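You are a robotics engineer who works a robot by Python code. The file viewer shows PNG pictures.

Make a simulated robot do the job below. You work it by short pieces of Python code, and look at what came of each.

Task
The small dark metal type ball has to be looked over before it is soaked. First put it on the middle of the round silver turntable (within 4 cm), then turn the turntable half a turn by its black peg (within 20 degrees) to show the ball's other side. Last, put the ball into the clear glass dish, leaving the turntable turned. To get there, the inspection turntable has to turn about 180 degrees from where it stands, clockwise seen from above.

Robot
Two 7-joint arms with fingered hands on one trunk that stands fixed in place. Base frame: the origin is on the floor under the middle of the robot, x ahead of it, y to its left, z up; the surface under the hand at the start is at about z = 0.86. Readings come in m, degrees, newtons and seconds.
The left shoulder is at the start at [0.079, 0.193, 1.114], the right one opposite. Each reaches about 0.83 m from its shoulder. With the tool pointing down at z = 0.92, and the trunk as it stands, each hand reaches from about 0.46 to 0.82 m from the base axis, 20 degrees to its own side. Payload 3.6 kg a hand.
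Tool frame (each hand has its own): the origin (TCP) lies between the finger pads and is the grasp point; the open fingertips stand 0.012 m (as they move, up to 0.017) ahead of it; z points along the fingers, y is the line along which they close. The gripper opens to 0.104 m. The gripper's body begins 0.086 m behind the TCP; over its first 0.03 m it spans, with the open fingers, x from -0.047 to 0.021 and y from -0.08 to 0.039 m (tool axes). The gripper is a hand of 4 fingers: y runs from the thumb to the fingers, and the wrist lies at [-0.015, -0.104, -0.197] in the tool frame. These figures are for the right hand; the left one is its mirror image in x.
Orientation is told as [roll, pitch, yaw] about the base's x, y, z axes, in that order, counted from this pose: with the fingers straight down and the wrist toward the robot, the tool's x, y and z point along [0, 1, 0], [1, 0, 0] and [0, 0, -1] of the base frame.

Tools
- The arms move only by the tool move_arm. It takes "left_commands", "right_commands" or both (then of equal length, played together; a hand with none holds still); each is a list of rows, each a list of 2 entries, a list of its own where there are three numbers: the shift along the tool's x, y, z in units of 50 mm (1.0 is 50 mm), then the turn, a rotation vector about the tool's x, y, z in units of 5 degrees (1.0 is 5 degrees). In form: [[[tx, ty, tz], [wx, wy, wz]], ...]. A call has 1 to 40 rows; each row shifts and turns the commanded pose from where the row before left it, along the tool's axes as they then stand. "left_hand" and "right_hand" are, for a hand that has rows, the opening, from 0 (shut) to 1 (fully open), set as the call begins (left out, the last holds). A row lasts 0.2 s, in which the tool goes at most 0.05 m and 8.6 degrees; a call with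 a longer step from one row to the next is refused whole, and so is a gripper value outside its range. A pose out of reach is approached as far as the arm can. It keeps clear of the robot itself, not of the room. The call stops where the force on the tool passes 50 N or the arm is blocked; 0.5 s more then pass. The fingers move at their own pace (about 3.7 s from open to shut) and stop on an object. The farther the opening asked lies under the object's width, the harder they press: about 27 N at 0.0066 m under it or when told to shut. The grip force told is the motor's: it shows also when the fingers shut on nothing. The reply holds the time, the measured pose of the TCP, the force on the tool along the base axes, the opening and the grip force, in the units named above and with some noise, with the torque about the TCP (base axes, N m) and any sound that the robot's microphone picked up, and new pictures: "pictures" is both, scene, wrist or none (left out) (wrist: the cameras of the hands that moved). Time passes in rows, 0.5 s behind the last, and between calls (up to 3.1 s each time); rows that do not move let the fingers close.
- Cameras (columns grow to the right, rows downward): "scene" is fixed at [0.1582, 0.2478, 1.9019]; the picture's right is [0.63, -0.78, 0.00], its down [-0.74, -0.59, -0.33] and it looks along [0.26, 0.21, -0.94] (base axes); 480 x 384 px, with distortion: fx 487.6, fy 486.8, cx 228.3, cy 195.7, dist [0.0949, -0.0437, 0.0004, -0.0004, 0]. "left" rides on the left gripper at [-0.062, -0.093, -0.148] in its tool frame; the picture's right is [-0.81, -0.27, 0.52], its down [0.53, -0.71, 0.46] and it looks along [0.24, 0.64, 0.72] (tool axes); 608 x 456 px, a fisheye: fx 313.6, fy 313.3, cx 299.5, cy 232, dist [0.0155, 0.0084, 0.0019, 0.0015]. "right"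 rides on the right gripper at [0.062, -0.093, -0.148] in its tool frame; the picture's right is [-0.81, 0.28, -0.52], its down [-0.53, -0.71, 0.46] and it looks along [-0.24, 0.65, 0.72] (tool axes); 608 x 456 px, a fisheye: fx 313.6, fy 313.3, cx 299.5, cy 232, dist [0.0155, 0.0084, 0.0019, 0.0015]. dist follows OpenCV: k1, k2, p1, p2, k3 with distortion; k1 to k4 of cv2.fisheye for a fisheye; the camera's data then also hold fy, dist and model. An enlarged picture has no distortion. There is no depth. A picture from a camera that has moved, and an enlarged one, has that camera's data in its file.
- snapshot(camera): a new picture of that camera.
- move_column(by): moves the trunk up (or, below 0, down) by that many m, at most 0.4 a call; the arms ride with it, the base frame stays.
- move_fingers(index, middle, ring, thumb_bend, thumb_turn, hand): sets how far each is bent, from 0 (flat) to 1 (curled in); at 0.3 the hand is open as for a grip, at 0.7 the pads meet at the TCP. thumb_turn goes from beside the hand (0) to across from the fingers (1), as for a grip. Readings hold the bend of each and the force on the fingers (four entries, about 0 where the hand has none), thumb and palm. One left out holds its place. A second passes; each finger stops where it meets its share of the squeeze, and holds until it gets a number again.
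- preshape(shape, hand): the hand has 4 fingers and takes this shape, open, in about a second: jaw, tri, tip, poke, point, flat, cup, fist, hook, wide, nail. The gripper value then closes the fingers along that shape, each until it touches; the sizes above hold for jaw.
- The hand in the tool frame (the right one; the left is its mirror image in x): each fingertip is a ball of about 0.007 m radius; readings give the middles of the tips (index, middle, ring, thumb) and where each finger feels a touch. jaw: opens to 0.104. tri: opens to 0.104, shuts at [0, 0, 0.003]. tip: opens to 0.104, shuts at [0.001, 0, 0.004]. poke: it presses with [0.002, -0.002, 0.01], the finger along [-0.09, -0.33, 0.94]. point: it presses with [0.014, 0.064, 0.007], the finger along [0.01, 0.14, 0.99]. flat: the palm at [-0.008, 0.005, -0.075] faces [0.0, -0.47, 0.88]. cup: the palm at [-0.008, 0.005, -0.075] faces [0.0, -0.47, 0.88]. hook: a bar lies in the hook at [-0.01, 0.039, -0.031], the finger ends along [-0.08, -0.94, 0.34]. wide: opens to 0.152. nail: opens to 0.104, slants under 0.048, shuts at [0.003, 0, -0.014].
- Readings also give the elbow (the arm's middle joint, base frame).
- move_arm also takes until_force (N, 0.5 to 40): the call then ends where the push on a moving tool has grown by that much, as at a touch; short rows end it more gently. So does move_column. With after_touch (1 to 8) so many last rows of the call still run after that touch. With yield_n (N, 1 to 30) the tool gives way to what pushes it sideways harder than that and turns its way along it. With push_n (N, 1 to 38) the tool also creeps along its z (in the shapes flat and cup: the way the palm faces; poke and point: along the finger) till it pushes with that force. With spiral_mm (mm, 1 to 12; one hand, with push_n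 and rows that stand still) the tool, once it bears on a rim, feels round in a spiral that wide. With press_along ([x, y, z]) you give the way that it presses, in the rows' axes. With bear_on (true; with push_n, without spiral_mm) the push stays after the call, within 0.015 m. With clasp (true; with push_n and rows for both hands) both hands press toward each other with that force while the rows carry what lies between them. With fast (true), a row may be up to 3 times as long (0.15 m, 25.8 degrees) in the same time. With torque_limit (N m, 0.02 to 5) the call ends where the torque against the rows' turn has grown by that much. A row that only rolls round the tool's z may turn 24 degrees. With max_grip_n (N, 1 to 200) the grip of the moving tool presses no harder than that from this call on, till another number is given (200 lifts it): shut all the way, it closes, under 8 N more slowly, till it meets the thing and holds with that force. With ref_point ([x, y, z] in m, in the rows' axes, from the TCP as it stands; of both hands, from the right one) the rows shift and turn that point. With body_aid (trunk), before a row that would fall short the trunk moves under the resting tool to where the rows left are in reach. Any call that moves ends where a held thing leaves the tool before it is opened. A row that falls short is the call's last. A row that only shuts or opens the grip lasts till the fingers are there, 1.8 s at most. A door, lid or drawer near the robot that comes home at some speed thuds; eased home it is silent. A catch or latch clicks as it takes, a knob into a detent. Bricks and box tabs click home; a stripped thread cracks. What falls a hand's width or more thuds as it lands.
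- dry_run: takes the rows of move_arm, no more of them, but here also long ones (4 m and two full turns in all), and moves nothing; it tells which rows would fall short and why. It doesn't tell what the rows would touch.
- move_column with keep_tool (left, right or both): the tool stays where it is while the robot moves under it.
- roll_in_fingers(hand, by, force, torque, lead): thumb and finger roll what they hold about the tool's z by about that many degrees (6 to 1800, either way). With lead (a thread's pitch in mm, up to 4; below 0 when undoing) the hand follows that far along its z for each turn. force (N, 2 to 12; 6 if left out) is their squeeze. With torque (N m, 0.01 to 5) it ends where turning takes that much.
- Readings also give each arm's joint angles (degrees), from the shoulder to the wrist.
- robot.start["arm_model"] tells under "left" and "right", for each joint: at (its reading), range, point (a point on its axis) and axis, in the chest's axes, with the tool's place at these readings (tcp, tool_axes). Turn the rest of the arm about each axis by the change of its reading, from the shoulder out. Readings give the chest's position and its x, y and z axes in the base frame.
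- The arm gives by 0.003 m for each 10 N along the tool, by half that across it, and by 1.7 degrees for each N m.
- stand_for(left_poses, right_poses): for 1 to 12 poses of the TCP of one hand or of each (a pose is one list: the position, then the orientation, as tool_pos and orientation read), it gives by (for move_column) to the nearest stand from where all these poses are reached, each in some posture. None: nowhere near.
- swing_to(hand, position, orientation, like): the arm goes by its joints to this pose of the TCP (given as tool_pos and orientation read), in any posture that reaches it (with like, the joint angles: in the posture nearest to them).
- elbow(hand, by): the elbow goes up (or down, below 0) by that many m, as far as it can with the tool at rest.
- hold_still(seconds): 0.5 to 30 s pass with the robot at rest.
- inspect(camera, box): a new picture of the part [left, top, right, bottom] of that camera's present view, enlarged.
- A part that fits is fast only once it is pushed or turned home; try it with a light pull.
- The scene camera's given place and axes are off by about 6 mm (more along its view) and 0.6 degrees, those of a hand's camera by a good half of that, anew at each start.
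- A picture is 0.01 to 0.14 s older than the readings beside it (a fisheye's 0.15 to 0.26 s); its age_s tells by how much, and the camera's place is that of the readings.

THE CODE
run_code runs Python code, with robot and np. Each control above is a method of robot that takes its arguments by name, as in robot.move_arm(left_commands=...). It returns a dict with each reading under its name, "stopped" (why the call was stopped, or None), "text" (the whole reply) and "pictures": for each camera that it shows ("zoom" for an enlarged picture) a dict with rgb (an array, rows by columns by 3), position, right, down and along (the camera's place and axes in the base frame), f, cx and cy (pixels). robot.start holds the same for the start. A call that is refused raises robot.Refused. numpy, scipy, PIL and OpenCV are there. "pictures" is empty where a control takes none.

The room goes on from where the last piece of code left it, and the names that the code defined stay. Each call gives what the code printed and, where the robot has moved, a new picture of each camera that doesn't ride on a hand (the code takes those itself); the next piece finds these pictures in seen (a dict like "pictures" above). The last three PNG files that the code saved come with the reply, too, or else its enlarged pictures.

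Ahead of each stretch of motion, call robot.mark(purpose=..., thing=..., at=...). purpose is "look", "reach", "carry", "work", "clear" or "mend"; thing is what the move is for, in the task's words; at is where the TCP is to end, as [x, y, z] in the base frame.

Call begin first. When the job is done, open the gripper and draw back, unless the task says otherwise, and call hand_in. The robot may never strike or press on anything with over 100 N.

Request:
begin()

```text
The code runs in /workdir/runs/start0.
clock: 0.0
left_tool_pos: [0.3273, 0.4517, 1.0999]
left_orientation: [0.0, 0.1, 0.0]
left_ft_force: [0.6, 0.1, 0.6]
left_torque: [-0.02, -0.01, 0.03]
left_opening: 0.1037
left_grasp_force: 0.1
left_shape: jaw
left_bend: [0.3, 0.3, 0.3, 0.3, 0.97]
left_finger forces: [0.0, 0.0, 0.0, 0.0, 0.0, 0.2]
left_fingertips: [[-0.0054, 0.0578, 0.0034], [0.0112, 0.0586, 0.0043], [0.028, 0.0592, 0.0005], [-0.0003, -0.059, 0.002]]
left_joint angles: [7.0, 74.2, 79.7, 118.0, 91.3, -108.4, 13.0]
left_elbow: [0.0621, 0.5009, 1.0601]
right_tool_pos: [0.4532, 0.0145, 1.1004]
right_orientation: [0.0, -0.1, 0.0]
right_ft_force: [0.4, 0.6, -0.1]
right_torque: [0.01, -0.02, 0.0]
right_opening: 0.1036
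right_grasp_force: 0.1
right_shape: jaw
right_bend: [0.3, 0.3, 0.3, 0.3, 0.97]
right_finger forces: [0.1, 0.1, 0.0, 0.1, 0.0, 0.0]
right_fingertips: [[0.0062, 0.0578, 0.0026], [-0.0108, 0.0584, 0.0035], [-0.0275, 0.0585, 0.0], [-0.0005, -0.0587, 0.0021]]
right_joint angles: [140.5, 21.1, -73.3, 113.6, -102.2, 105.5, -91.7]
right_elbow: [0.3597, -0.2788, 1.2178]
trunk travel left (down, up): [-0.347, 0.189]
chest position: [0.0624, -0.0009, 1.125]
chest axes: [[0.8498, 0.0003, -0.5271], [-0.0004, 1.0, 0.0], [0.5271, 0.0002, 0.8498]]
at 0 s; pictures: scene
```

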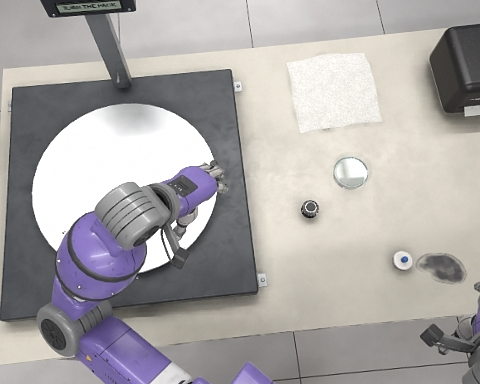

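```python
import numpy as np, cv2
from PIL import Image
print(robot.start.keys())
print(robot.start['arm_model'])
p=robot.start['pictures']['scene']
print({k:v for k,v in p.items() if k!='rgb'})
Image.fromarray(p['rgb']).resize((1440,1152),Image.LANCZOS).save('s0.png')
r=robot.snapshot(camera='left'); Image.fromarray(r['pictures']['left']['rgb']).save('l0.png'); L0=r['pictures']['left']
r=robot.snapshot(camera='right'); Image.fromarray(r['pictures']['right']['rgb']).save('r0.png'); R0=r['pictures']['right']
print({k:v for k,v in L0.items() if k!='rgb'})
print({k:v for k,v in R0.items() if k!='rgb'})
```

```text
dict_keys(['stopped', 'text', 'clock', 'left_tool_pos', 'left_orientation', 'left_ft_force', 'left_torque', 'left_opening', 'left_grasp_force', 'left_shape', 'left_bend', 'left_finger forces', 'left_fingertips', 'left_joint angles', 'left_elbow', 'right_tool_pos', 'right_orientation', 'right_ft_force', 'right_torque', 'right_opening', 'right_grasp_force', 'right_shape', 'right_bend', 'right_finger forces', 'right_fingertips', 'right_joint angles', 'right_elbow', 'trunk travel left (down, up)', 'chest position', 'chest axes', 'pictures', 'arm_model'])
{'left': {'at': [6.95, 74.17, 79.68, 117.97, 91.3, -108.37, 13.05], 'range': [[-66.0, 170.0], [-23.0, 147.0], [-147.0, 147.0], [2.0, 144.0], [-164.0, 164.0], [-115.0, 115.0], [-172.0, 172.0]], 'point': [[0.02, 0.1246, 0.0], [0.02, 0.1926, 0.0], [0.0231, 0.2827, -0.0253], [0.0321, 0.5006, -0.0564], [0.0376, 0.5093, 0.0397], [0.0455, 0.4673, 0.2308], [0.0968, 0.4673, 0.2109]], 'axis': [[0.0, -1.0, 0.0], [0.9926, 0.0, 0.1211], [-0.033, -0.9621, 0.2707], [0.9974, -0.0489, -0.0521], [-0.0404, 0.2144, -0.9759], [-0.0815, -0.9742, -0.2106], [-0.9323, -0.0001, 0.3616]], 'slides': [False, False, False, False, False, False, False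], 'tcp': [0.2382, 0.4523, 0.1182], 'tool_axes': [[-0.0001, 1.0, 0.0001], [0.8499, 0.0, 0.527], [0.527, 0.0002, -0.8499]]}, 'right': {'at': [140.51, 21.12, -73.31, 113.62, -102.18, 105.53, -91.68], 'range': [[-66.0, 170.0], [-23.0, 147.0], [-147.0, 147.0], [2.0, 144.0], [-164.0, 164.0], [-115.0, 115.0], [-172.0, 172.0]], 'point': [[0.02, -0.1246, 0.0], [0.02, -0.1926, 0.0], [0.0755, -0.2263, 0.0674], [0.205, -0.279, 0.2377], [0.1988, -0.1894, 0.2735], [0.1518, -0.0008, 0.2976], [0.2031, -0.0008, 0.2777]], 'axis': [[0.0, -1.0, 0.0], [0.7717, 0.0, -0.636], [0.5933, -0.3603, 0.7199], [-0.805, -0.2679, 0.5293], [-0.2397, 0.963, 0.1229], [-0.3607, 0.0292, -0.9322], [0.9326, 0.0001, -0.3608]], 'slides': [False, False, False, False, False, False, False], 'tcp': [0.3446, 0.0142, 0.1851], 'tool_axes': [[-0.0001, 1.0, -0.0001], [0.8494, 0.0001, 0.5277], [0.5277, 0.0, -0.8494]]}}
{'position': array([0.1582, 0.2478, 1.9019]), 'right': array([ 0.6256, -0.7802,  0.    ]), 'down': array([-0.7361, -0.5903, -0.3312]), 'along': array([ 0.2584,  0.2072, -0.9436]), 'f': 487.6, 'cx': 228.3, 'cy': 195.7, 'fy': 486.8, 'dist': array([ 0.0949, -0.0437,  0.0004, -0.0004,  0.    ]), 'model': 'radial', 'age_s': 0.123}
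{'position': array([0.2331, 0.3911, 1.247 ]), 'right': array([-0.2751, -0.8098, -0.5182]), 'down': array([-0.7131,  0.5334, -0.455 ]), 'along': array([ 0.6449,  0.2443, -0.7242]), 'f': 313.6, 'cx': 299.5, 'cy': 232.0, 'fy': 313.3, 'dist': array([0.0155, 0.0084, 0.0019, 0.0015]), 'model': 'fisheye', 'age_s': 0.237}
{'position': array([0.3593, 0.0762, 1.2489]), 'right': array([ 0.2759, -0.8091,  0.5188]), 'down': array([-0.7128, -0.5344, -0.4543]), 'along': array([ 0.6448, -0.2445, -0.7242]), 'f': 313.6, 'cx': 299.5, 'cy': 232.0, 'fy': 313.3, 'dist': array([0.0155, 0.0084, 0.0019, 0.0015]), 'model': 'fisheye', 'age_s': 0.209}
at 0 s; pictures: s0.png, l0.png, r0.png
```

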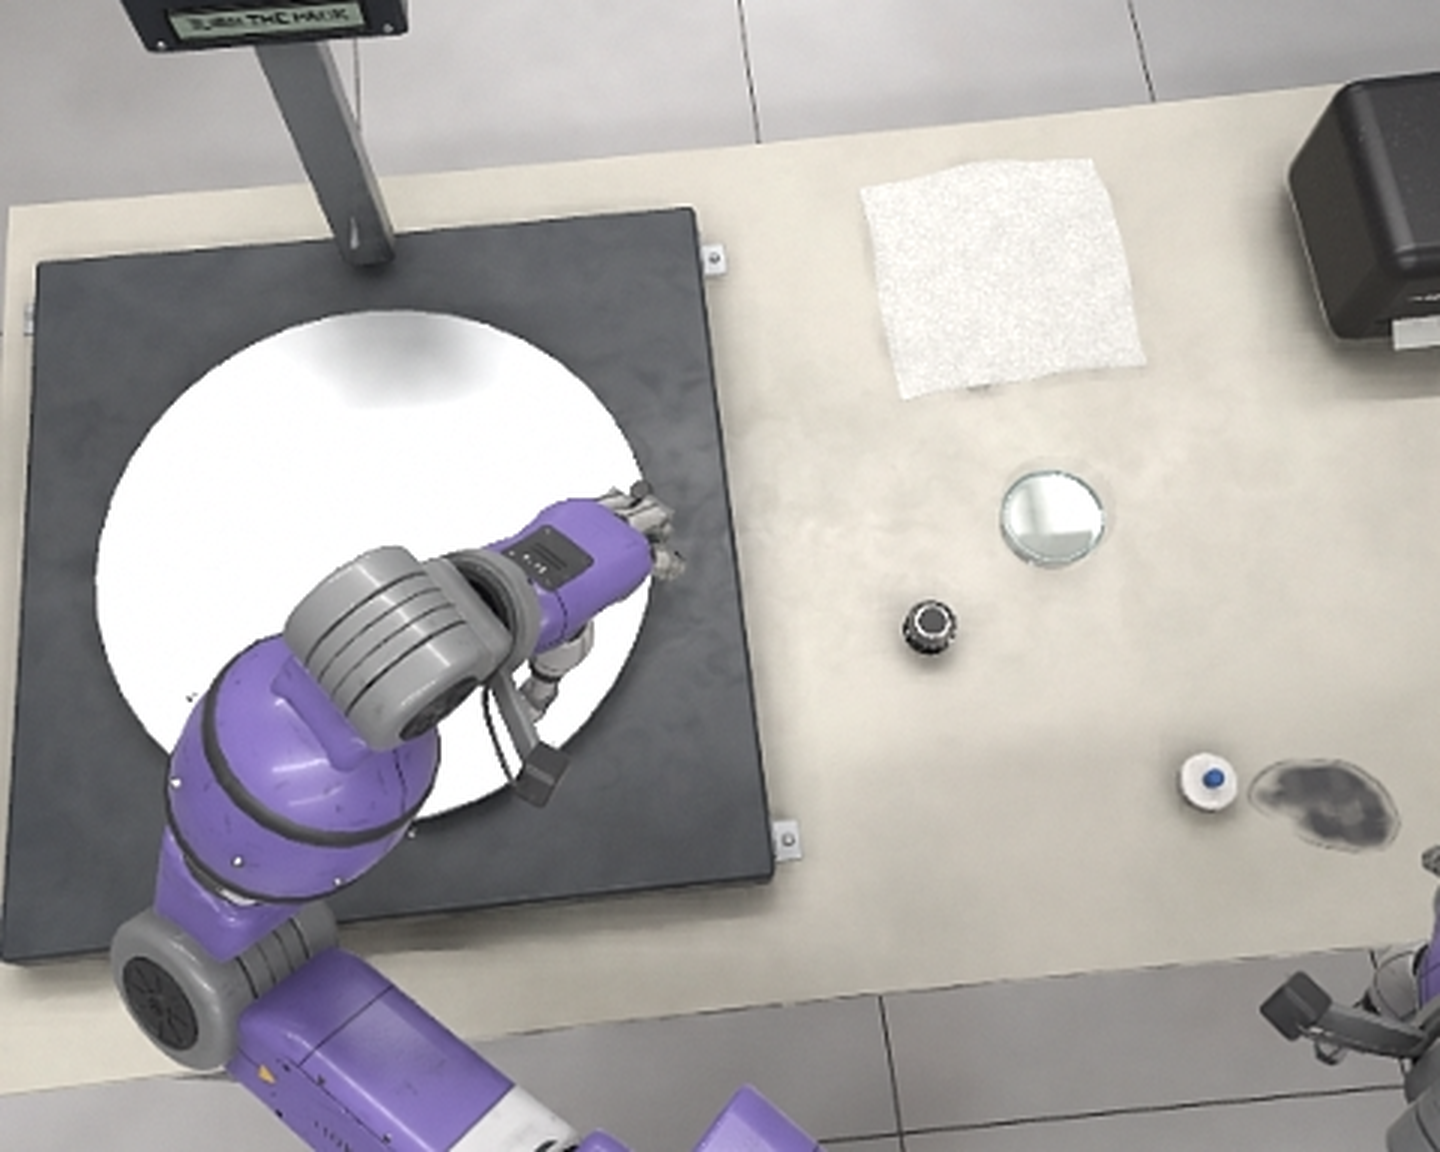

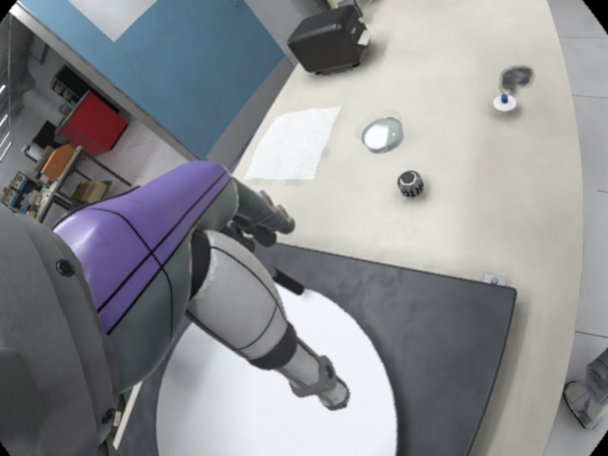

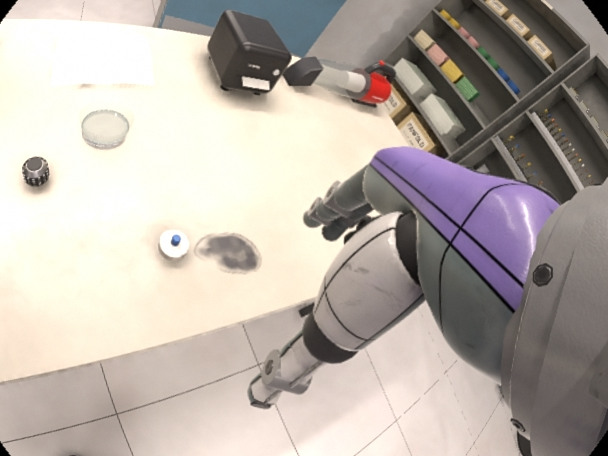

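```python
Z={}
def zoom(name,cam,box):
    r=robot.inspect(camera=cam,box=box); z=r['pictures']['zoom']; Z[name]=z
    Image.fromarray(z['rgb']).save(name+'.png'); print(name,z['rgb'].shape,{k:v for k,v in z.items() if k!='rgb'}); return z
zoom('sb','scene',[285,145,385,225])
zoom('lb','left',[340,105,460,205])
zoom('rb','right',[10,95,150,200])
```

```text
sb (384, 480, 3) {'position': array([0.1582, 0.2478, 1.9019]), 'right': array([ 0.6256, -0.7802,  0.    ]), 'down': array([-0.7361, -0.5903, -0.3312]), 'along': array([ 0.2584,  0.2072, -0.9436]), 'f': 2341.0, 'cx': -268.9, 'cy': 243.2, 'age_s': 0.123}
lb (608, 608, 3) {'position': array([0.2331, 0.3911, 1.247 ]), 'right': array([-0.2751, -0.8098, -0.5182]), 'down': array([-0.7131,  0.5334, -0.455 ]), 'along': array([ 0.6449,  0.2443, -0.7242]), 'f': 1313.6, 'cx': -171.0, 'cy': 669.1, 'age_s': 0.237}
rb (608, 608, 3) {'position': array([0.3593, 0.0762, 1.2489]), 'right': array([ 0.2759, -0.8091,  0.5188]), 'down': array([-0.7128, -0.5344, -0.4543]), 'along': array([ 0.6448, -0.2445, -0.7242]), 'f': 694.7, 'cx': 966.3, 'cy': 571.0, 'age_s': 0.209}
at 0 s; pictures: sb.png, lb.png, rb.png
```

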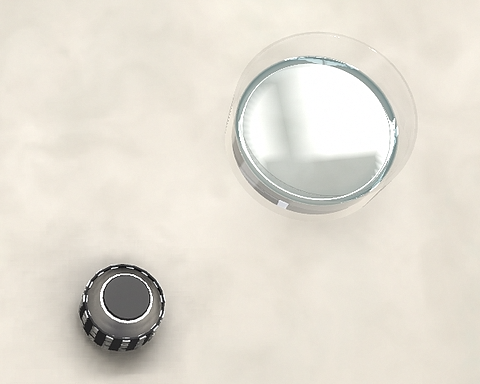

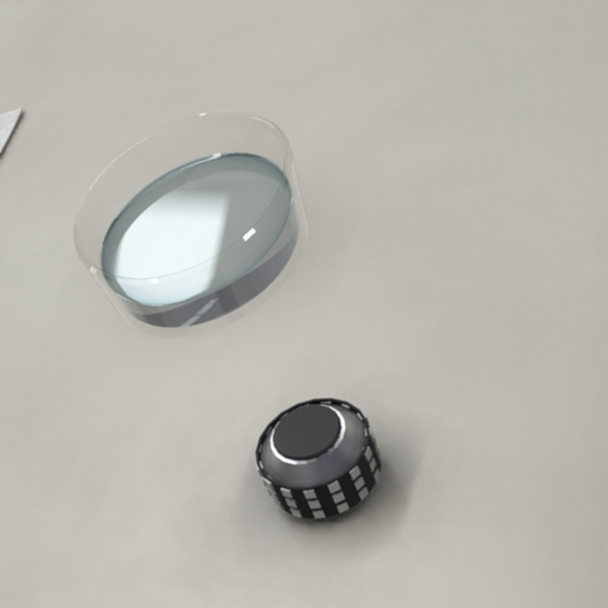

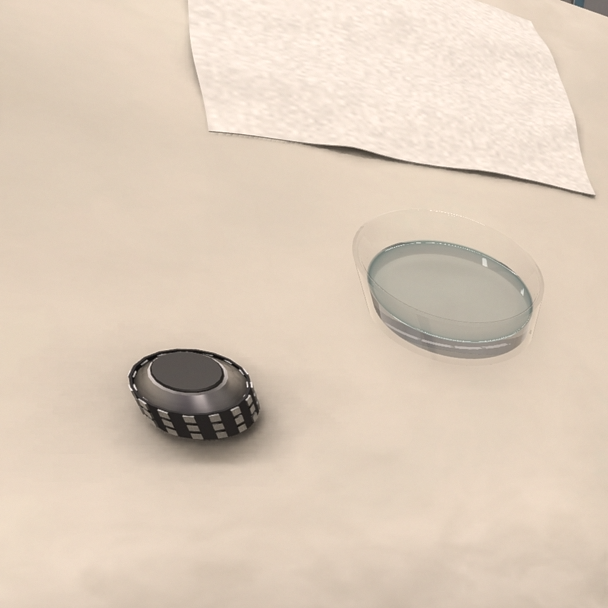

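```python
zoom('sp','scene',[175,135,255,199])
zoom('lp','left',[240,230,340,305])
zoom('sd','scene',[40,0,150,88])
```

```text
sp (384, 480, 3) {'position': array([0.1582, 0.2478, 1.9019]), 'right': array([ 0.6256, -0.7802,  0.    ]), 'down': array([-0.7361, -0.5903, -0.3312]), 'along': array([ 0.2584,  0.2072, -0.9436]), 'f': 2923.1, 'cx': 319.6, 'cy': 364.1, 'age_s': 0.123}
lp (608, 608, 3) {'position': array([0.2331, 0.3911, 1.247 ]), 'right': array([-0.2751, -0.8098, -0.5182]), 'down': array([-0.7131,  0.5334, -0.455 ]), 'along': array([ 0.6449,  0.2443, -0.7242]), 'f': 1856.6, 'cx': 362.3, 'cy': 86.9, 'age_s': 0.237}
sd (384, 480, 3) {'position': array([0.1582, 0.2478, 1.9019]), 'right': array([ 0.6256, -0.7802,  0.    ]), 'down': array([-0.7361, -0.5903, -0.3312]), 'along': array([ 0.2584,  0.2072, -0.9436]), 'f': 2154.2, 'cx': 819.2, 'cy': 852.9, 'age_s': 0.123}
at 0 s; pictures: sp.png, lp.png, sd.png
```

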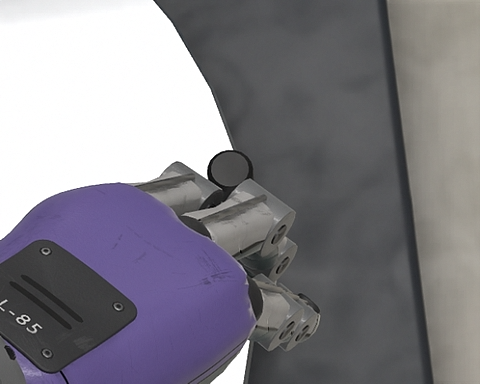

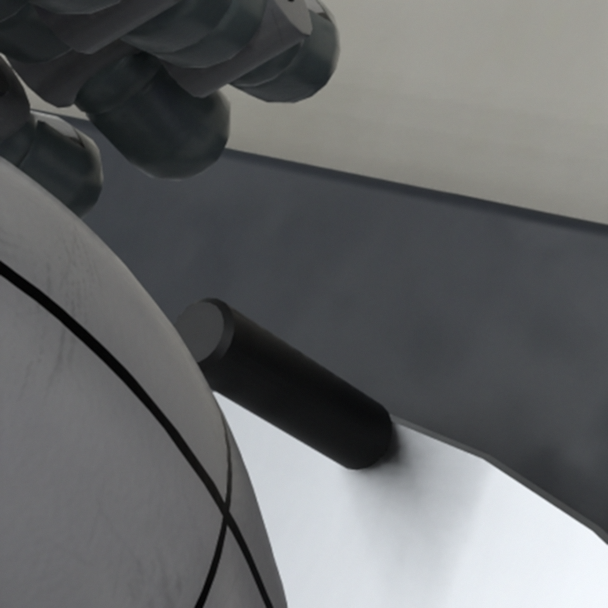

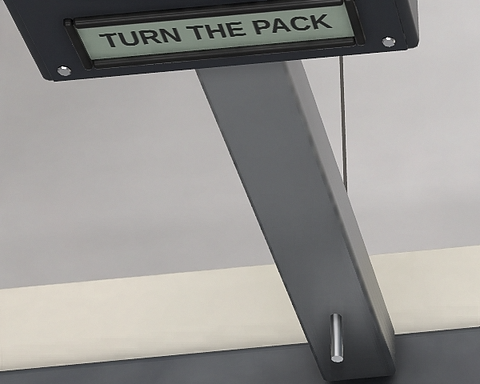

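```python
S0=robot.start['pictures']['scene']
def ray(p,u,v):
    m=p.get('model')
    if m is None or 'dist' not in p:
        x=(u-p['cx'])/p['f']; y=(v-p['cy'])/p.get('fy',p['f'])
    else:
        K=np.array([[p['f'],0,p['cx']],[0,p['fy'],p['cy']],[0,0,1.]])
        pt=np.array([[[u,v]]],float)
        if m=='fisheye': x,y=cv2.fisheye.undistortPoints(pt,K,np.array(p['dist'],float))[0,0]
        else: x,y=cv2.undistortPoints(pt,K,np.array(p['dist'],float))[0,0]
    d=x*np.array(p['right'])+y*np.array(p['down'])+np.array(p['along'])
    return np.array(p['position'],float),d/np.linalg.norm(d)
def proj(p,X):
    X=np.atleast_2d(np.array(X,float))-p['position']
    c=np.stack([X@p['right'],X@p['down'],X@p['along']],1)
    m=p.get('model')
    K=np.array([[p['f'],0,p['cx']],[0,p.get('fy',p['f']),p['cy']],[0,0,1.]])
    if m is None or 'dist' not in p:
        return (c[:,:2]/c[:,2:])*[K[0,0],K[1,1]]+[p['cx'],p['cy']]
    if m=='fisheye': return cv2.fisheye.projectPoints(c[None],np.zeros(3),np.zeros(3),K,np.array(p['dist'],float))[0][0]
    return cv2.projectPoints(c,np.zeros(3),np.zeros(3),K,np.array(p['dist'],float))[0][:,0]
def onz(p,u,v,z):
    o,d=ray(p,u,v); return o+d*(z-o[2])/d[2]
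def tri(obs):
    A=np.zeros((3,3));b=np.zeros(3);rs=[ray(*o) for o in obs]
    for o,d in rs:
        M=np.eye(3)-np.outer(d,d);A+=M;b+=M@o
    X=np.linalg.solve(A,b)
    return X,[round(float(np.linalg.norm(np.cross(X-o,d))),4) for o,d in rs]
np.set_printoptions(precision=4,suppress=True)
print('ball top',tri([(Z['sb'],126.5,296),(Z['lb'],307,431),(Z['rb'],186.5,370.5)]))
print('ball top LR',tri([(Z['lb'],307,431),(Z['rb'],186.5,370.5)]))
print('dish liquid',tri([(Z['sb'],317,130),(Z['lb'],197,230),(Z['rb'],449.5,291)]))
print('dish rim',tri([(Z['sb'],323,117),(Z['lb'],184,197),(Z['rb'],448,265)]))
print('peg top',tri([(Z['sp'],230,169),(Z['lp'],198,331)]))
pt=tri([(Z['sp'],230,169),(Z['lp'],198,331)])[0]
for z in [.86,.87,.88,.89,.9,.91,.92]:
    print(z,onz(Z['lp'],362,436,z))
```

```text
ball top (array([0.5254, 0.3222, 0.8898]), [0.0087, 0.0057, 0.0036])
ball top LR (array([0.5253, 0.3275, 0.8875]), [0.0003, 0.0003])
dish liquid (array([0.6535, 0.3021, 0.8754]), [0.01, 0.0056, 0.0049])
dish rim (array([0.6519, 0.3021, 0.895 ]), [0.0093, 0.0055, 0.0045])
peg top (array([0.4443, 0.5249, 0.979 ]), [0.0067, 0.0067])
0.86 [0.4773 0.5559 0.86  ]
0.87 [0.471  0.5516 0.87  ]
0.88 [0.4647 0.5474 0.88  ]
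0.89 [0.4583 0.5431 0.89  ]
0.9 [0.452  0.5388 0.9   ]
0.91 [0.4457 0.5346 0.91  ]
0.92 [0.4394 0.5303 0.92  ]
at 0 s; pictures: none, as the robot has not moved
```

```python
zoom('sc','scene',[230,250,310,314])
zoom('lc','left',[465,255,535,315])
zoom('sq','scene',[275,40,400,140])
```

```text
sc (384, 480, 3) {'position': array([0.1582, 0.2478, 1.9019]), 'right': array([ 0.6256, -0.7802,  0.    ]), 'down': array([-0.7361, -0.5903, -0.3312]), 'along': array([ 0.2584,  0.2072, -0.9436]), 'f': 2938.3, 'cx': -10.6, 'cy': -326.2, 'age_s': 0.123}
lc (608, 608, 3) {'position': array([0.2331, 0.3911, 1.247 ]), 'right': array([-0.2751, -0.8098, -0.5182]), 'down': array([-0.7131,  0.5334, -0.455 ]), 'along': array([ 0.6449,  0.2443, -0.7242]), 'f': 1673.9, 'cx': -971.7, 'cy': -42.4, 'age_s': 0.237}
sq (384, 480, 3) {'position': array([0.1582, 0.2478, 1.9019]), 'right': array([ 0.6256, -0.7802,  0.    ]), 'down': array([-0.7361, -0.5903, -0.3312]), 'along': array([ 0.2584,  0.2072, -0.9436]), 'f': 1884.0, 'cx': -177.6, 'cy': 596.9, 'age_s': 0.123}
at 0 s; pictures: sc.png, lc.png, sq.png
```

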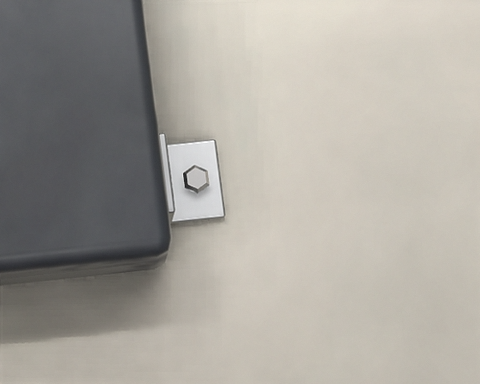

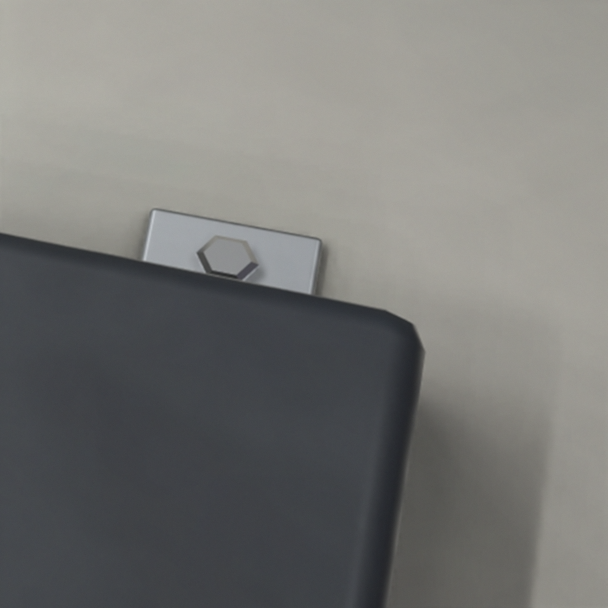

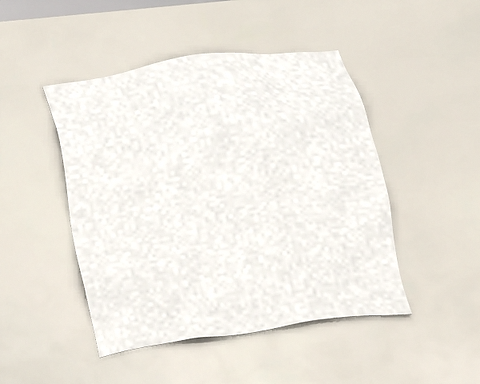

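```python
zoom('lq','left',[235,90,355,195])
zoom('rq','right',[35,20,175,105])
zoom('so','scene',[370,230,450,294])
```

```text
lq (608, 608, 3) {'position': array([0.2331, 0.3911, 1.247 ]), 'right': array([-0.2751, -0.8098, -0.5182]), 'down': array([-0.7131,  0.5334, -0.455 ]), 'along': array([ 0.6449,  0.2443, -0.7242]), 'f': 1464.9, 'cx': 327.1, 'cy': 751.1, 'age_s': 0.237}
rq (608, 608, 3) {'position': array([0.3593, 0.0762, 1.2489]), 'right': array([ 0.2759, -0.8091,  0.5188]), 'down': array([-0.7128, -0.5344, -0.4543]), 'along': array([ 0.6448, -0.2445, -0.7242]), 'f': 667.7, 'cx': 903.5, 'cy': 817.3, 'age_s': 0.209}
so (384, 480, 3) {'position': array([0.1582, 0.2478, 1.9019]), 'right': array([ 0.6256, -0.7802,  0.    ]), 'down': array([-0.7361, -0.5903, -0.3312]), 'along': array([ 0.2584,  0.2072, -0.9436]), 'f': 2942.1, 'cx': -840.7, 'cy': -203.8, 'age_s': 0.123}
at 0 s; pictures: lq.png, rq.png, so.png
```

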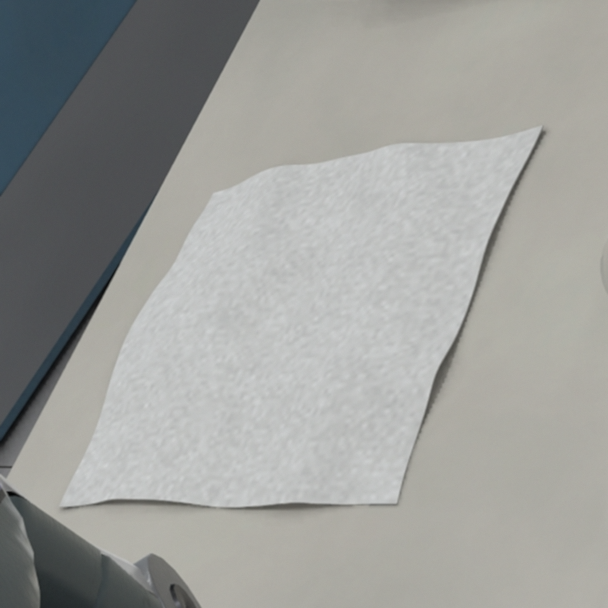

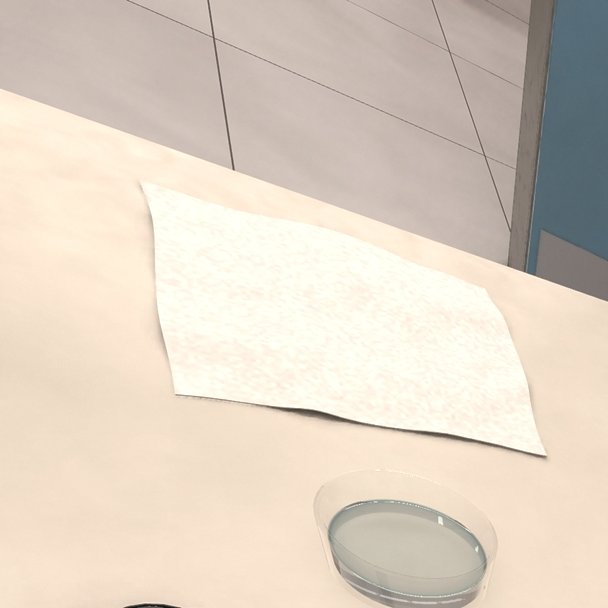

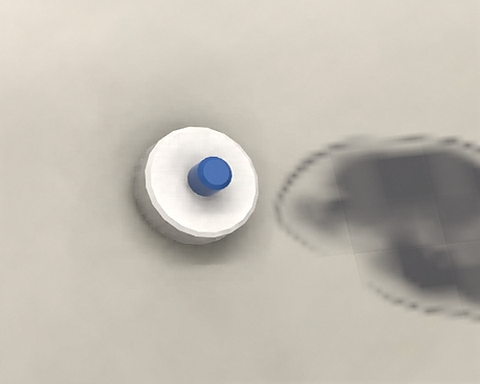

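```python
zoom('lo','left',[475,70,535,130])
zoom('ro','right',[145,215,205,275])
zoom('sh','scene',[155,180,235,244])
```

```text
lo (608, 608, 3) {'position': array([0.2331, 0.3911, 1.247 ]), 'right': array([-0.2751, -0.8098, -0.5182]), 'down': array([-0.7131,  0.5334, -0.455 ]), 'along': array([ 0.6449,  0.2443, -0.7242]), 'f': 1602.9, 'cx': -1036.4, 'cy': 1171.4, 'age_s': 0.237}
ro (608, 608, 3) {'position': array([0.3593, 0.0762, 1.2489]), 'right': array([ 0.2759, -0.8091,  0.5188]), 'down': array([-0.7128, -0.5344, -0.4543]), 'along': array([ 0.6448, -0.2445, -0.7242]), 'f': 2268.1, 'cx': 1265.5, 'cy': 201.0, 'age_s': 0.209}
sh (384, 480, 3) {'position': array([0.1582, 0.2478, 1.9019]), 'right': array([ 0.6256, -0.7802,  0.    ]), 'down': array([-0.7361, -0.5903, -0.3312]), 'along': array([ 0.2584,  0.2072, -0.9436]), 'f': 2927.0, 'cx': 439.3, 'cy': 94.1, 'age_s': 0.123}
at 0 s; pictures: lo.png, ro.png, sh.png
```

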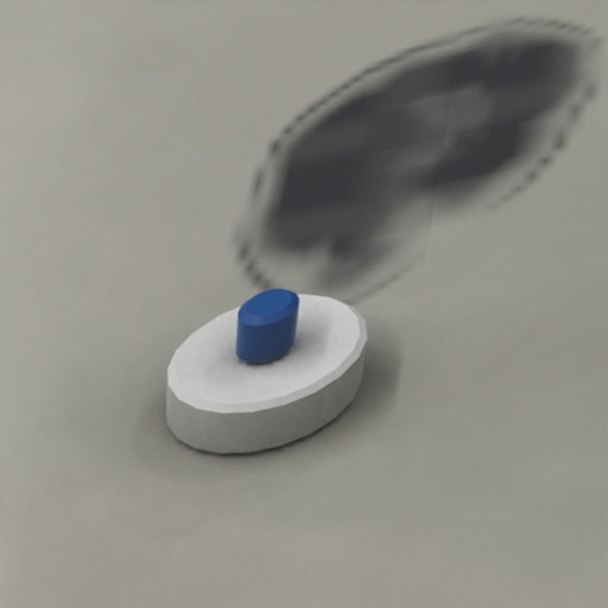

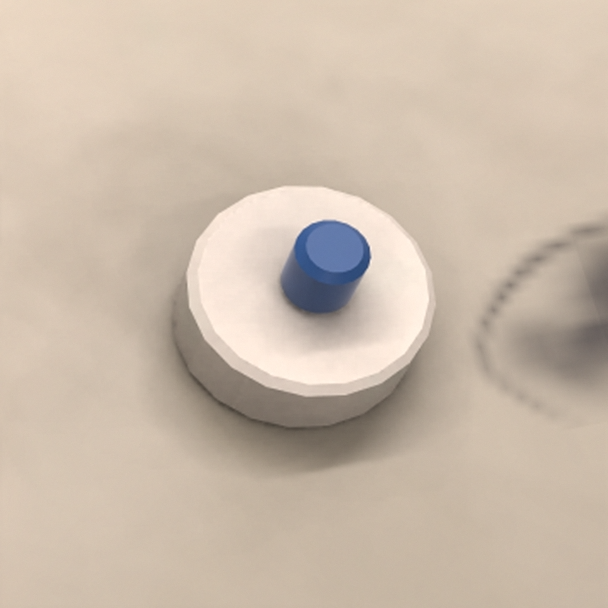

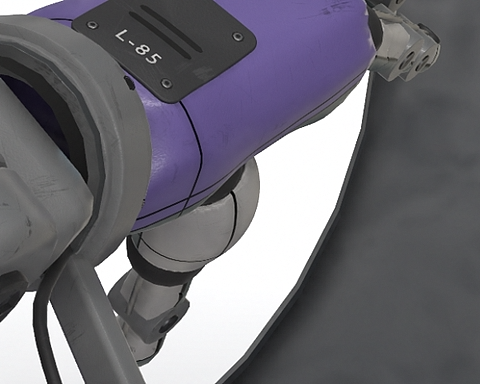

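```python
from scipy.optimize import least_squares
from scipy.spatial.transform import Rotation as Rot
CAL={'s':np.zeros(6),'l':np.zeros(6),'r':np.zeros(6)}
def cor(p,c,cal=None):
    v=(cal or CAL)[c]
    Rm=np.stack([p['right'],p['down'],p['along']],1)
    q=dict(p); q['position']=np.array(p['position'])+Rm@v[:3]
    R2=Rm@Rot.from_rotvec(v[3:]).as_matrix()
    q['right'],q['down'],q['along']=R2.T
    return q
OBS={'ball':[('sb',126.5,296),('lb',307,431),('rb',186.5,370.5)],
'liq':[('sb',317,130),('lb',197,230),('rb',449.5,291)],
'peg':[('sp',230,169),('lp',198,331)],
'bolt':[('sc',196.5,178),('lc',227,255)],
'br1':[('sc',216,140),('lc',153,209)],
'br2':[('sc',224,216),('lc',321,239)],
'p1':[('sq',43,86),('lq',60,507),('rq',141,182)],
'p2':[('sq',339,51),('lq',214,193),('rq',485,289)],
'p3':[('sq',411,314),('lq',542,126),('rq',547,456)],
'p4':[('sq',100,357),('lq',398,503),('rq',176,394)],
'oil':[('so',214,173),('lo',269,304),('ro',333,246)]}
def bundle(OBS,extra=None):
    names=list(OBS)
    X0=[tri([(Z[n],u,v) for n,u,v in OBS[k]])[0] for k in names]
    def res(x):
        cal={c:x[6*i:6*i+6] for i,c in enumerate('slr')}
        out=[]
        for c,s in zip('slr',(1,.55,.55)):
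            out+=list(cal[c][:3]/(s*np.array([.004,.004,.007])))+list(cal[c][3:]/(s*np.radians(.4)))
        P={}
        for i,k in enumerate(names):
            X=x[18+3*i:21+3*i];P[k]=X
            for n,u,v in OBS[k]:
                o,d=ray(cor(Z[n],n[0],cal),u,v)
                out+=list(np.cross(X-o,d)/0.0006)
        if extra: out+=list(extra(P,cal))
        return np.array(out)
    s=least_squares(res,np.r_[np.zeros(18),np.ravel(X0)],x_scale=.01)
    cov=np.linalg.inv(s.jac.T@s.jac); sd=np.sqrt(np.diag(cov))
    for i,c in enumerate('slr'): CAL[c]=s.x[6*i:6*i+6]; print(c,CAL[c][:3],np.degrees(CAL[c][3:]))
    P={k:s.x[18+3*i:21+3*i] for i,k in enumerate(names)}
    for i,k in enumerate(names): print(k,P[k],sd[18+3*i:21+3*i],tri([(cor(Z[n],n[0]),u,v) for n,u,v in OBS[k]])[1])
    print('cost',2*s.cost)
    return P
P=bundle(OBS)
for z in [.89,.9,.91,.92,.93]:
    print(z,onz(cor(Z['lp'],'l'),362,436,z))
zoom('st','scene',[10,90,250,282])
zoom('lt','left',[240,270,420,450])
```

```text
s [-0.0025  0.0005 -0.0009] [ 0.1716 -0.4656 -0.3601]
l [-0.0008 -0.0019 -0.0009] [0.0275 0.3061 0.0383]
r [-0.001   0.0012  0.0018] [ 0.1785 -0.0184  0.0073]
ball [0.524  0.3249 0.8901] [0.0034 0.0021 0.0046] [0.0002, 0.0002, 0.0001]
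liq [0.651  0.305  0.8771] [0.0044 0.0022 0.0049] [0.0014, 0.0009, 0.001]
peg [0.4413 0.5282 0.9817] [0.0032 0.0031 0.0045] [0.0001, 0.0001]
bolt [0.3373 0.3102 0.8653] [0.0027 0.0021 0.0061] [0.0003, 0.0003]
br1 [0.3535 0.3135 0.8584] [0.0027 0.0021 0.0061] [0.0001, 0.0001]
br2 [0.3335 0.2946 0.8611] [0.0026 0.0021 0.006 ] [0.0002, 0.0002]
p1 [0.8018 0.5988 0.8599] [0.0062 0.0042 0.0056] [0.0002, 0.0002, 0.0002]
p2 [0.946  0.4654 0.8581] [0.0075 0.0034 0.0058] [0.0002, 0.0004, 0.0003]
p3 [0.8126 0.3219 0.8606] [0.006  0.0024 0.0054] [0.0005, 0.0004, 0.0004]
p4 [0.6671 0.4539 0.8603] [0.0047 0.0029 0.0052] [0.0001, 0.0004, 0.0003]
oil [0.5555 0.1064 0.8885] [0.0037 0.0022 0.005 ] [0.0006, 0.0001, 0.0006]
cost 24.069939400901582
0.89 [0.4593 0.5408 0.89  ]
0.9 [0.4531 0.5366 0.9   ]
0.91 [0.4468 0.5325 0.91  ]
0.92 [0.4405 0.5283 0.92  ]
0.93 [0.4342 0.5241 0.93  ]
st (384, 480, 3) {'position': array([0.1582, 0.2478, 1.9019]), 'right': array([ 0.6256, -0.7802,  0.    ]), 'down': array([-0.7361, -0.5903, -0.3312]), 'along': array([ 0.2584,  0.2072, -0.9436]), 'f': 977.4, 'cx': 433.3, 'cy': 211.2, 'age_s': 0.123}
lt (608, 608, 3) {'position': array([0.2331, 0.3911, 1.247 ]), 'right': array([-0.2751, -0.8098, -0.5182]), 'down': array([-0.7131,  0.5334, -0.455 ]), 'along': array([ 0.6449,  0.2443, -0.7242]), 'f': 809.6, 'cx': 200.7, 'cy': -99.3, 'age_s': 0.237}
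at 0 s; pictures: st.png, lt.png
```

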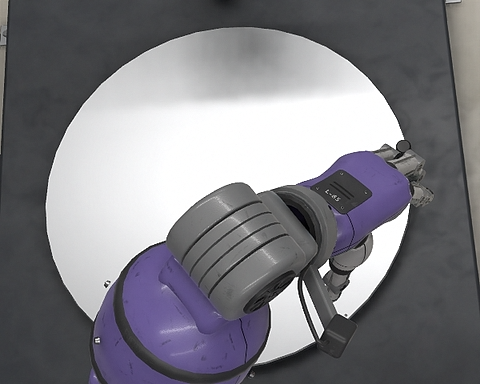

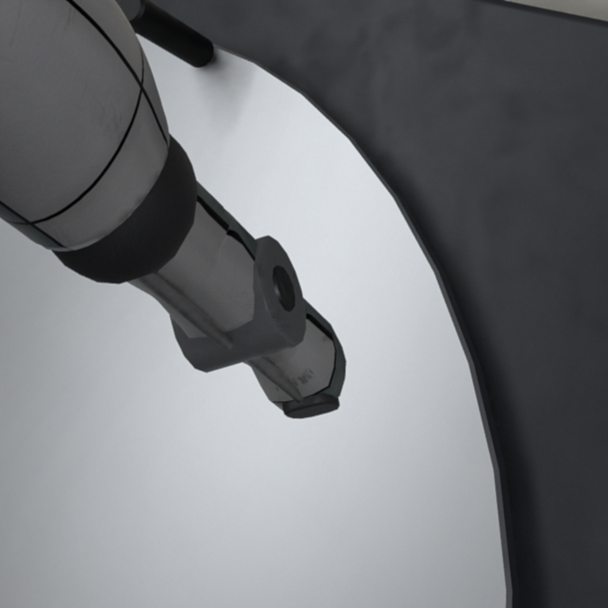

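```python
from scipy.ndimage import map_coordinates
def edgepts(p,c,z,r,thr=110,dr=.02):
    g=p['rgb'].astype(float).mean(2); out=[]
    for a in np.radians(np.arange(0,360,2)):
        rs=np.linspace(r-dr,r+dr,161)
        X=np.c_[c[0]+rs*np.cos(a),c[1]+rs*np.sin(a),np.full(161,z)]
        if ((X-p['position'])@p['along']).min()<0.02: continue
        uv=proj(p,X)
        if uv.min()<1 or uv[:,0].max()>g.shape[1]-2 or uv[:,1].max()>g.shape[0]-2: continue
        v=map_coordinates(g,[uv[:,1],uv[:,0]],order=1)
        if v[:20].min()>135 and v[-20:].max()<100:
            t=(v[:20].mean()+v[-20:].mean())/2
            i=np.argmax(v<t); out.append(uv[i])
    return np.array(out)
st=cor(Z['st'],'s'); lt=cor(Z['lt'],'l'); l0=cor(L0,'l')
pts=np.array([onz(st,u,v,.919) for u,v in [(240,27),(46,210),(90,318),(262,363),(380,282),(398,128)]])
s=least_squares(lambda x:np.hypot(*(pts[:,:2]-x[:2]).T)-x[2],[.3,.6,.2]);print(s.x,s.fun)
E=[(p,edgepts(p,s.x[:2],.919,s.x[2],dr=.01)) for p in (st,lt,l0)]
print([len(e) for p,e in E])
def rs(x):
    return np.concatenate([[np.hypot(*(onz(p,u,v,x[3])[:2]-x[:2]))-x[2] for u,v in e] for p,e in E])
s2=least_squares(rs,[*s.x,.919],loss='soft_l1',f_scale=.001);print(s2.x,np.median(abs(s2.fun)))
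C=s2.x[:2];ZT=s2.x[3]
d=P['peg'][:2]-C;print('peg r',np.hypot(*d),np.degrees(np.arctan2(d[1],d[0])))
sb=cor(Z['sb'],'s')
print('ball dia',np.linalg.norm(onz(sb,79,305,.878)-onz(sb,166,305,.878)))
print('ball top dia',np.linalg.norm(onz(sb,100,297,.89)-onz(sb,153,297,.89)))
print('dish dia',np.linalg.norm(onz(sb,230,117,.895)-onz(sb,417,117,.895)))
print('dish rim',tri([(cor(Z['sb'],'s'),323,117),(cor(Z['lb'],'l'),184,197),(cor(Z['rb'],'r'),448,265)]))
sp=cor(Z['sp'],'s')
print('peg dia',np.linalg.norm(onz(sp,207,170,.98)-onz(sp,254,170,.98)))
s0=cor(S0,'s')
for n,(u,v) in dict(a=(13,88),b=(231,70),c=(257,291),d=(0,320),post=(123,85)).items(): print(n,onz(s0,u,v,.9))
zoom('sb2','scene',[290,193,330,225])
zoom('lb2','left',[390,163,432,205])
zoom('rb2','right',[14,150,58,194])
```

```text
[0.3045 0.6625 0.1959] [ 0.0008 -0.0003 -0.0002  0.0004  0.0004 -0.001 ]
[131, 37, 63]
[0.305  0.6624 0.1958 0.921 ] 0.0002973379056352976
peg r 0.19124628804636284 -44.578828151389786
ball dia 0.03994860585229994
ball top dia 0.02407984615829613
dish dia 0.08679734393345725
dish rim (array([0.6493, 0.305 , 0.8966]), [0.0008, 0.0012, 0.0006])
peg dia 0.016124873645746603
a [0.3185 1.0346 0.9   ]
b [0.6788 0.6748 0.9   ]
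c [0.3052 0.3029 0.9   ]
d [-0.0558  0.6622  0.9   ]
post [0.4861 0.8457 0.9   ]
sb2 (384, 480, 3) {'position': array([0.1582, 0.2478, 1.9019]), 'right': array([ 0.6256, -0.7802,  0.    ]), 'down': array([-0.7361, -0.5903, -0.3312]), 'along': array([ 0.2584,  0.2072, -0.9436]), 'f': 5846.3, 'cx': -736.4, 'cy': 32.5, 'age_s': 0.123}
lb2 (608, 608, 3) {'position': array([0.2331, 0.3911, 1.247 ]), 'right': array([-0.2751, -0.8098, -0.5182]), 'down': array([-0.7131,  0.5334, -0.455 ]), 'along': array([ 0.6449,  0.2443, -0.7242]), 'f': 2268.1, 'cx': -549.9, 'cy': 673.7, 'age_s': 0.237}
rb2 (608, 608, 3) {'position': array([0.3593, 0.0762, 1.2489]), 'right': array([ 0.2759, -0.8091,  0.5188]), 'down': array([-0.7128, -0.5344, -0.4543]), 'along': array([ 0.6448, -0.2445, -0.7242]), 'f': 1877.1, 'cx': 2405.0, 'cy': 790.7, 'age_s': 0.209}
at 0 s; pictures: sb2.png, lb2.png, rb2.png
```

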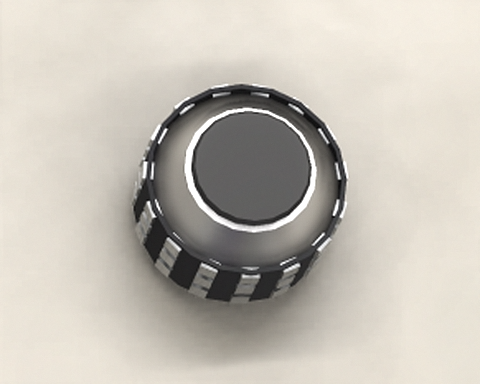

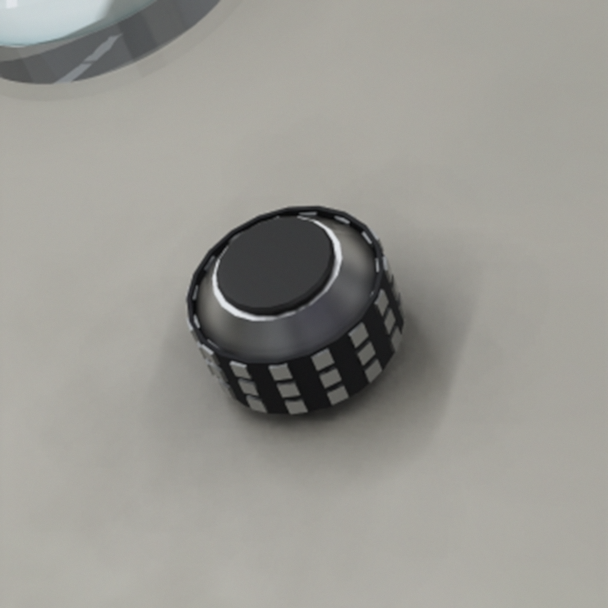

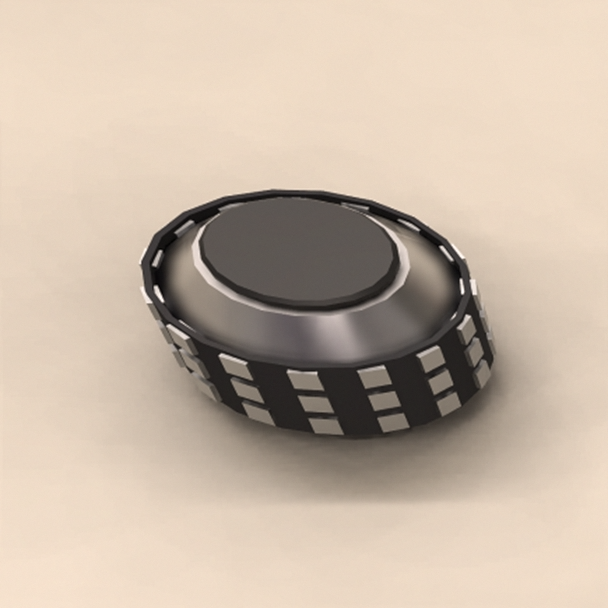

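```python
R_0=np.array([[0,1,0],[1,0,0],[0,0,-1.]]).T
def Rof(o): return Rot.from_euler('xyz',o,degrees=True).as_matrix()@R_0
def rows_from(p0,R0_,poses):
    rows=[];p=np.array(p0,float);R=R0_
    for q,Rq in poses:
        t=R.T@(np.array(q)-p)/.05; w=np.degrees(Rot.from_matrix(R.T@Rq).as_rotvec())/5
        rows.append([t.tolist(),w.tolist()]);p=np.array(q,float);R=Rq
    return rows
last=robot.start
RP=0.190;A0=-44.6
def pegxy(a): return C+RP*np.array([np.cos(np.radians(a)),np.sin(np.radians(a))])
for yp in [(15,15),(30,30),(45,45),(20,50),(60,60),(130,-50)]:
    poses=[([.524,.325,.95],Rof([0,0,25])),([.524,.325,.885],Rof([0,0,25])),([.45,.42,1.03],Rof([0,0,30])),([*C,1.0],Rof([0,0,40])),([*C,.946],Rof([0,0,40])),([*C,1.02],Rof([0,0,40])),([*pegxy(A0),1.02],Rof([0,0,yp[0]]))]
    for k in range(13): poses.append(([*pegxy(A0-15*k),.965],Rof([0,0,yp[0]+(yp[1]-yp[0])*k/12])))
    poses+=[([*C,1.02],Rof([0,0,40])),([*C,.946],Rof([0,0,40])),([.649,.305,.97],Rof([0,0,15])),([.649,.305,.888],Rof([0,0,15]))]
    r=robot.dry_run(left_commands=rows_from(last['left_tool_pos'],Rof(last['left_orientation']),poses))
    print(yp,r['text'])
print(r.keys())
for z in np.arange(.9,1.4,.05): print(round(z,2),proj(s0,[.486,.846,z]))
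```

```text
(15, 15) every row is in reach
left fingertips at the last pose, as now bent (base frame): [[0.707, 0.315, 0.886], [0.703, 0.332, 0.885], [0.7, 0.348, 0.889], [0.592, 0.29, 0.886]]
(30, 30) every row is in reach
left fingertips at the last pose, as now bent (base frame): [[0.707, 0.315, 0.886], [0.704, 0.332, 0.885], [0.7, 0.348, 0.889], [0.592, 0.29, 0.886]]
(45, 45) every row is in reach
left fingertips at the last pose, as now bent (base frame): [[0.707, 0.315, 0.886], [0.703, 0.332, 0.885], [0.7, 0.348, 0.889], [0.592, 0.29, 0.886]]
(20, 50) every row is in reach
left fingertips at the last pose, as now bent (base frame): [[0.707, 0.315, 0.886], [0.704, 0.332, 0.885], [0.7, 0.348, 0.889], [0.593, 0.291, 0.886]]
(60, 60) left hand would fall short: row 12, 13 (row 12: joint 4 at its end (1 is at the shoulder); short by 0.005 m and 0.0 degrees; another posture of the arm reaches the last pose; with body_aid the robot looks for a place from which the rows are in reach)
left fingertips at the last pose, as now bent (base frame): [[0.707, 0.315, 0.886], [0.703, 0.331, 0.885], [0.7, 0.348, 0.889], [0.592, 0.29, 0.886]]
(130, -50) left hand would fall short: row 12, 13, 19, 20, 21 (row 12: joint 4 at its end (1 is at the shoulder); short by 0.008 m and 2.0 degrees; another posture of the arm reaches the last pose; with body_aid the robot looks for a place from which the rows are in reach)
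left fingertips at the last pose, as now bent (base frame): [[0.707, 0.315, 0.886], [0.703, 0.332, 0.885], [0.7, 0.348, 0.889], [0.592, 0.291, 0.886]]
dict_keys(['stopped', 'text', 'left hand would fall short', 'left fingertips at the last pose, as now bent (base frame)', 'pictures'])
0.9 [[122.87    84.9503]]
0.95 [[118.1243  72.7053]]
1.0 [[112.9317  59.3245]]
1.05 [[107.2253  44.639 ]]
1.1 [[100.9246  28.4445]]
1.15 [[93.932  10.4932]]
1.2 [[86.1281 -9.5192]]
1.25 [[ 77.3666 -31.9679]]
1.3 [[ 67.4671 -57.3185]]
1.35 [[ 56.2077 -86.1502]]
at 0 s; pictures: scene
```

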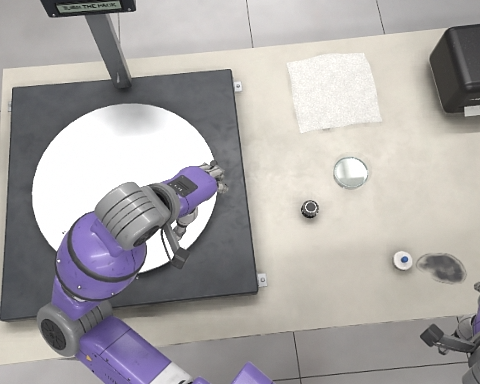

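```python
AM=robot.start['arm_model']['left']
def fk(q,rd=None):
    rd=rd or last
    Rc=np.array(rd['chest axes']).T;pc=np.array(rd['chest position'])
    R=np.eye(3);t=np.zeros(3);pts=[]
    for i in range(7):
        a=np.array(AM['axis'][i]);a/=np.linalg.norm(a);p=np.array(AM['point'][i])
        pts.append(R@p+t)
        Ri=Rot.from_rotvec(a*np.radians(q[i]-AM['at'][i])).as_matrix()
        t=R@(p-Ri@p)+t;R=R@Ri
    return pc+Rc@(R@np.array(AM['tcp'])+t),Rc@R@np.array(AM['tool_axes']).T,[pc+Rc@p for p in pts]
q0=np.array(last['left_joint angles']);print(fk(q0))
lo,hi=np.array(AM['range']).T
def ik(p,R,q):
    def f(x):
        a,b,_=fk(x);return np.r_[(a-p)*1000,np.degrees(Rot.from_matrix(b.T@R).as_rotvec())*3,(x-q)*.02]
    s=least_squares(f,np.clip(q,lo+.01,hi-.01),bounds=(lo,hi));return s.x
def sim(q,wps):
    p,R,_=fk(q)
    for w,y in wps:
        R1=Rof([0,0,y]) if np.isscalar(y) else Rof(y);n=max(1,int(np.linalg.norm(np.array(w)-p)/.03))
        rv=Rot.from_matrix(R.T@R1).as_rotvec()
        for k in range(1,n+1): q=ik(p+(np.array(w)-p)*k/n,R@Rot.from_rotvec(rv*k/n).as_matrix(),q)
        p,R,pts=fk(q);print(np.round(w,3),y,np.round(q),'elbow',np.round(pts[3],3))
    return q
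wps=[([.524,.325,.95],25),([.524,.325,.885],25),([.45,.42,1.03],30),([*C,1.0],30),([*C,.946],30),([*pegxy(A0),1.02],30)]+[([*pegxy(A0-30*k),.968],30) for k in range(7)]+[([*C,1.02],30),([*C,.946],30),([.649,.305,.97],15),([.649,.305,.888],15)]
sim(q0,wps)
```

```text
(array([0.3269, 0.4514, 1.1002]), array([[ 0.0006,  1.    ,  0.0006],
       [ 1.    , -0.0007,  0.0018],
       [ 0.0017,  0.0006, -1.    ]]), [array([0.0793, 0.1237, 1.1145]), array([0.0793, 0.1917, 1.1145]), array([0.0686, 0.2818, 1.0914]), array([0.0599, 0.4997, 1.0603]), array([0.1151, 0.5084, 1.1391]), array([0.2223, 0.4662, 1.2975]), array([0.2555, 0.4662, 1.2535])])
[0.524 0.325 0.95 ] 25 [-22. 111.  53. 118.  64. -71.  78.] elbow [0.198 0.474 1.181]
[0.524 0.325 0.885] 25 [-30. 112.  50. 118.  54. -65.  85.] elbow [0.21  0.472 1.164]
[0.45 0.42 1.03] 30 [ -8.  91.  62. 120.  70. -90.  57.] elbow [0.109 0.503 1.129]
[0.305 0.662 1.   ] 30 [ -6.  65.  81.  92.  66. -91.   1.] elbow [0.017 0.486 1.027]
[0.305 0.662 0.946] 30 [ -6.  59.  75.  94.  65. -85.  -0.] elbow [0.002 0.474 1.003]
[0.44  0.529 1.02 ] 30 [ -6.  82.  62. 105.  68. -85.  35.] elbow [0.081 0.504 1.094]
[0.44  0.529 0.968] 30 [ -9.  79.  58. 108.  64. -79.  37.] elbow [0.067 0.503 1.076]
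[0.355 0.479 0.968] 30 [ -9.  63.  68. 129.  63. -93.  39.] elbow [0.011 0.483 1.02 ]
[0.257 0.479 0.968] 30 [ -11.   46.   84.  139.   69. -101.   26.] elbow [-0.053  0.435  0.968]
[0.172 0.527 0.968] 30 [ -13.   35.   99.  131.   75. -104.    6.] elbow [-0.091  0.394  0.947]
[0.122 0.612 0.968] 30 [ -15.   37.  104.  111.   75. -101.  -12.] elbow [-0.095  0.403  0.963]
[0.121 0.71  0.968] 30 [-18.  50. 104.  84.  72. -95. -26.] elbow [-0.064  0.447  1.004]
[0.17  0.796 0.968] 30 [-19.  69. 101.  51.  70. -86. -38.] elbow [0.009 0.493 1.064]
[0.305 0.662 1.02 ] 30 [-18.  67.  89.  91.  71. -89.   2.] elbow [0.009 0.491 1.053]
[0.305 0.662 0.946] 30 [-18.  61.  79.  94.  70. -79.   2.] elbow [-0.014  0.478  1.027]
[0.649 0.305 0.97 ] 15 [-34. 130.  63.  86.  76. -59.  56.] elbow [0.284 0.416 1.193]
[0.649 0.305 0.888] 15 [-42. 130.  60.  87.  68. -52.  63.] elbow [0.294 0.415 1.162]
at 0 s; pictures: none, as the robot has not moved
```

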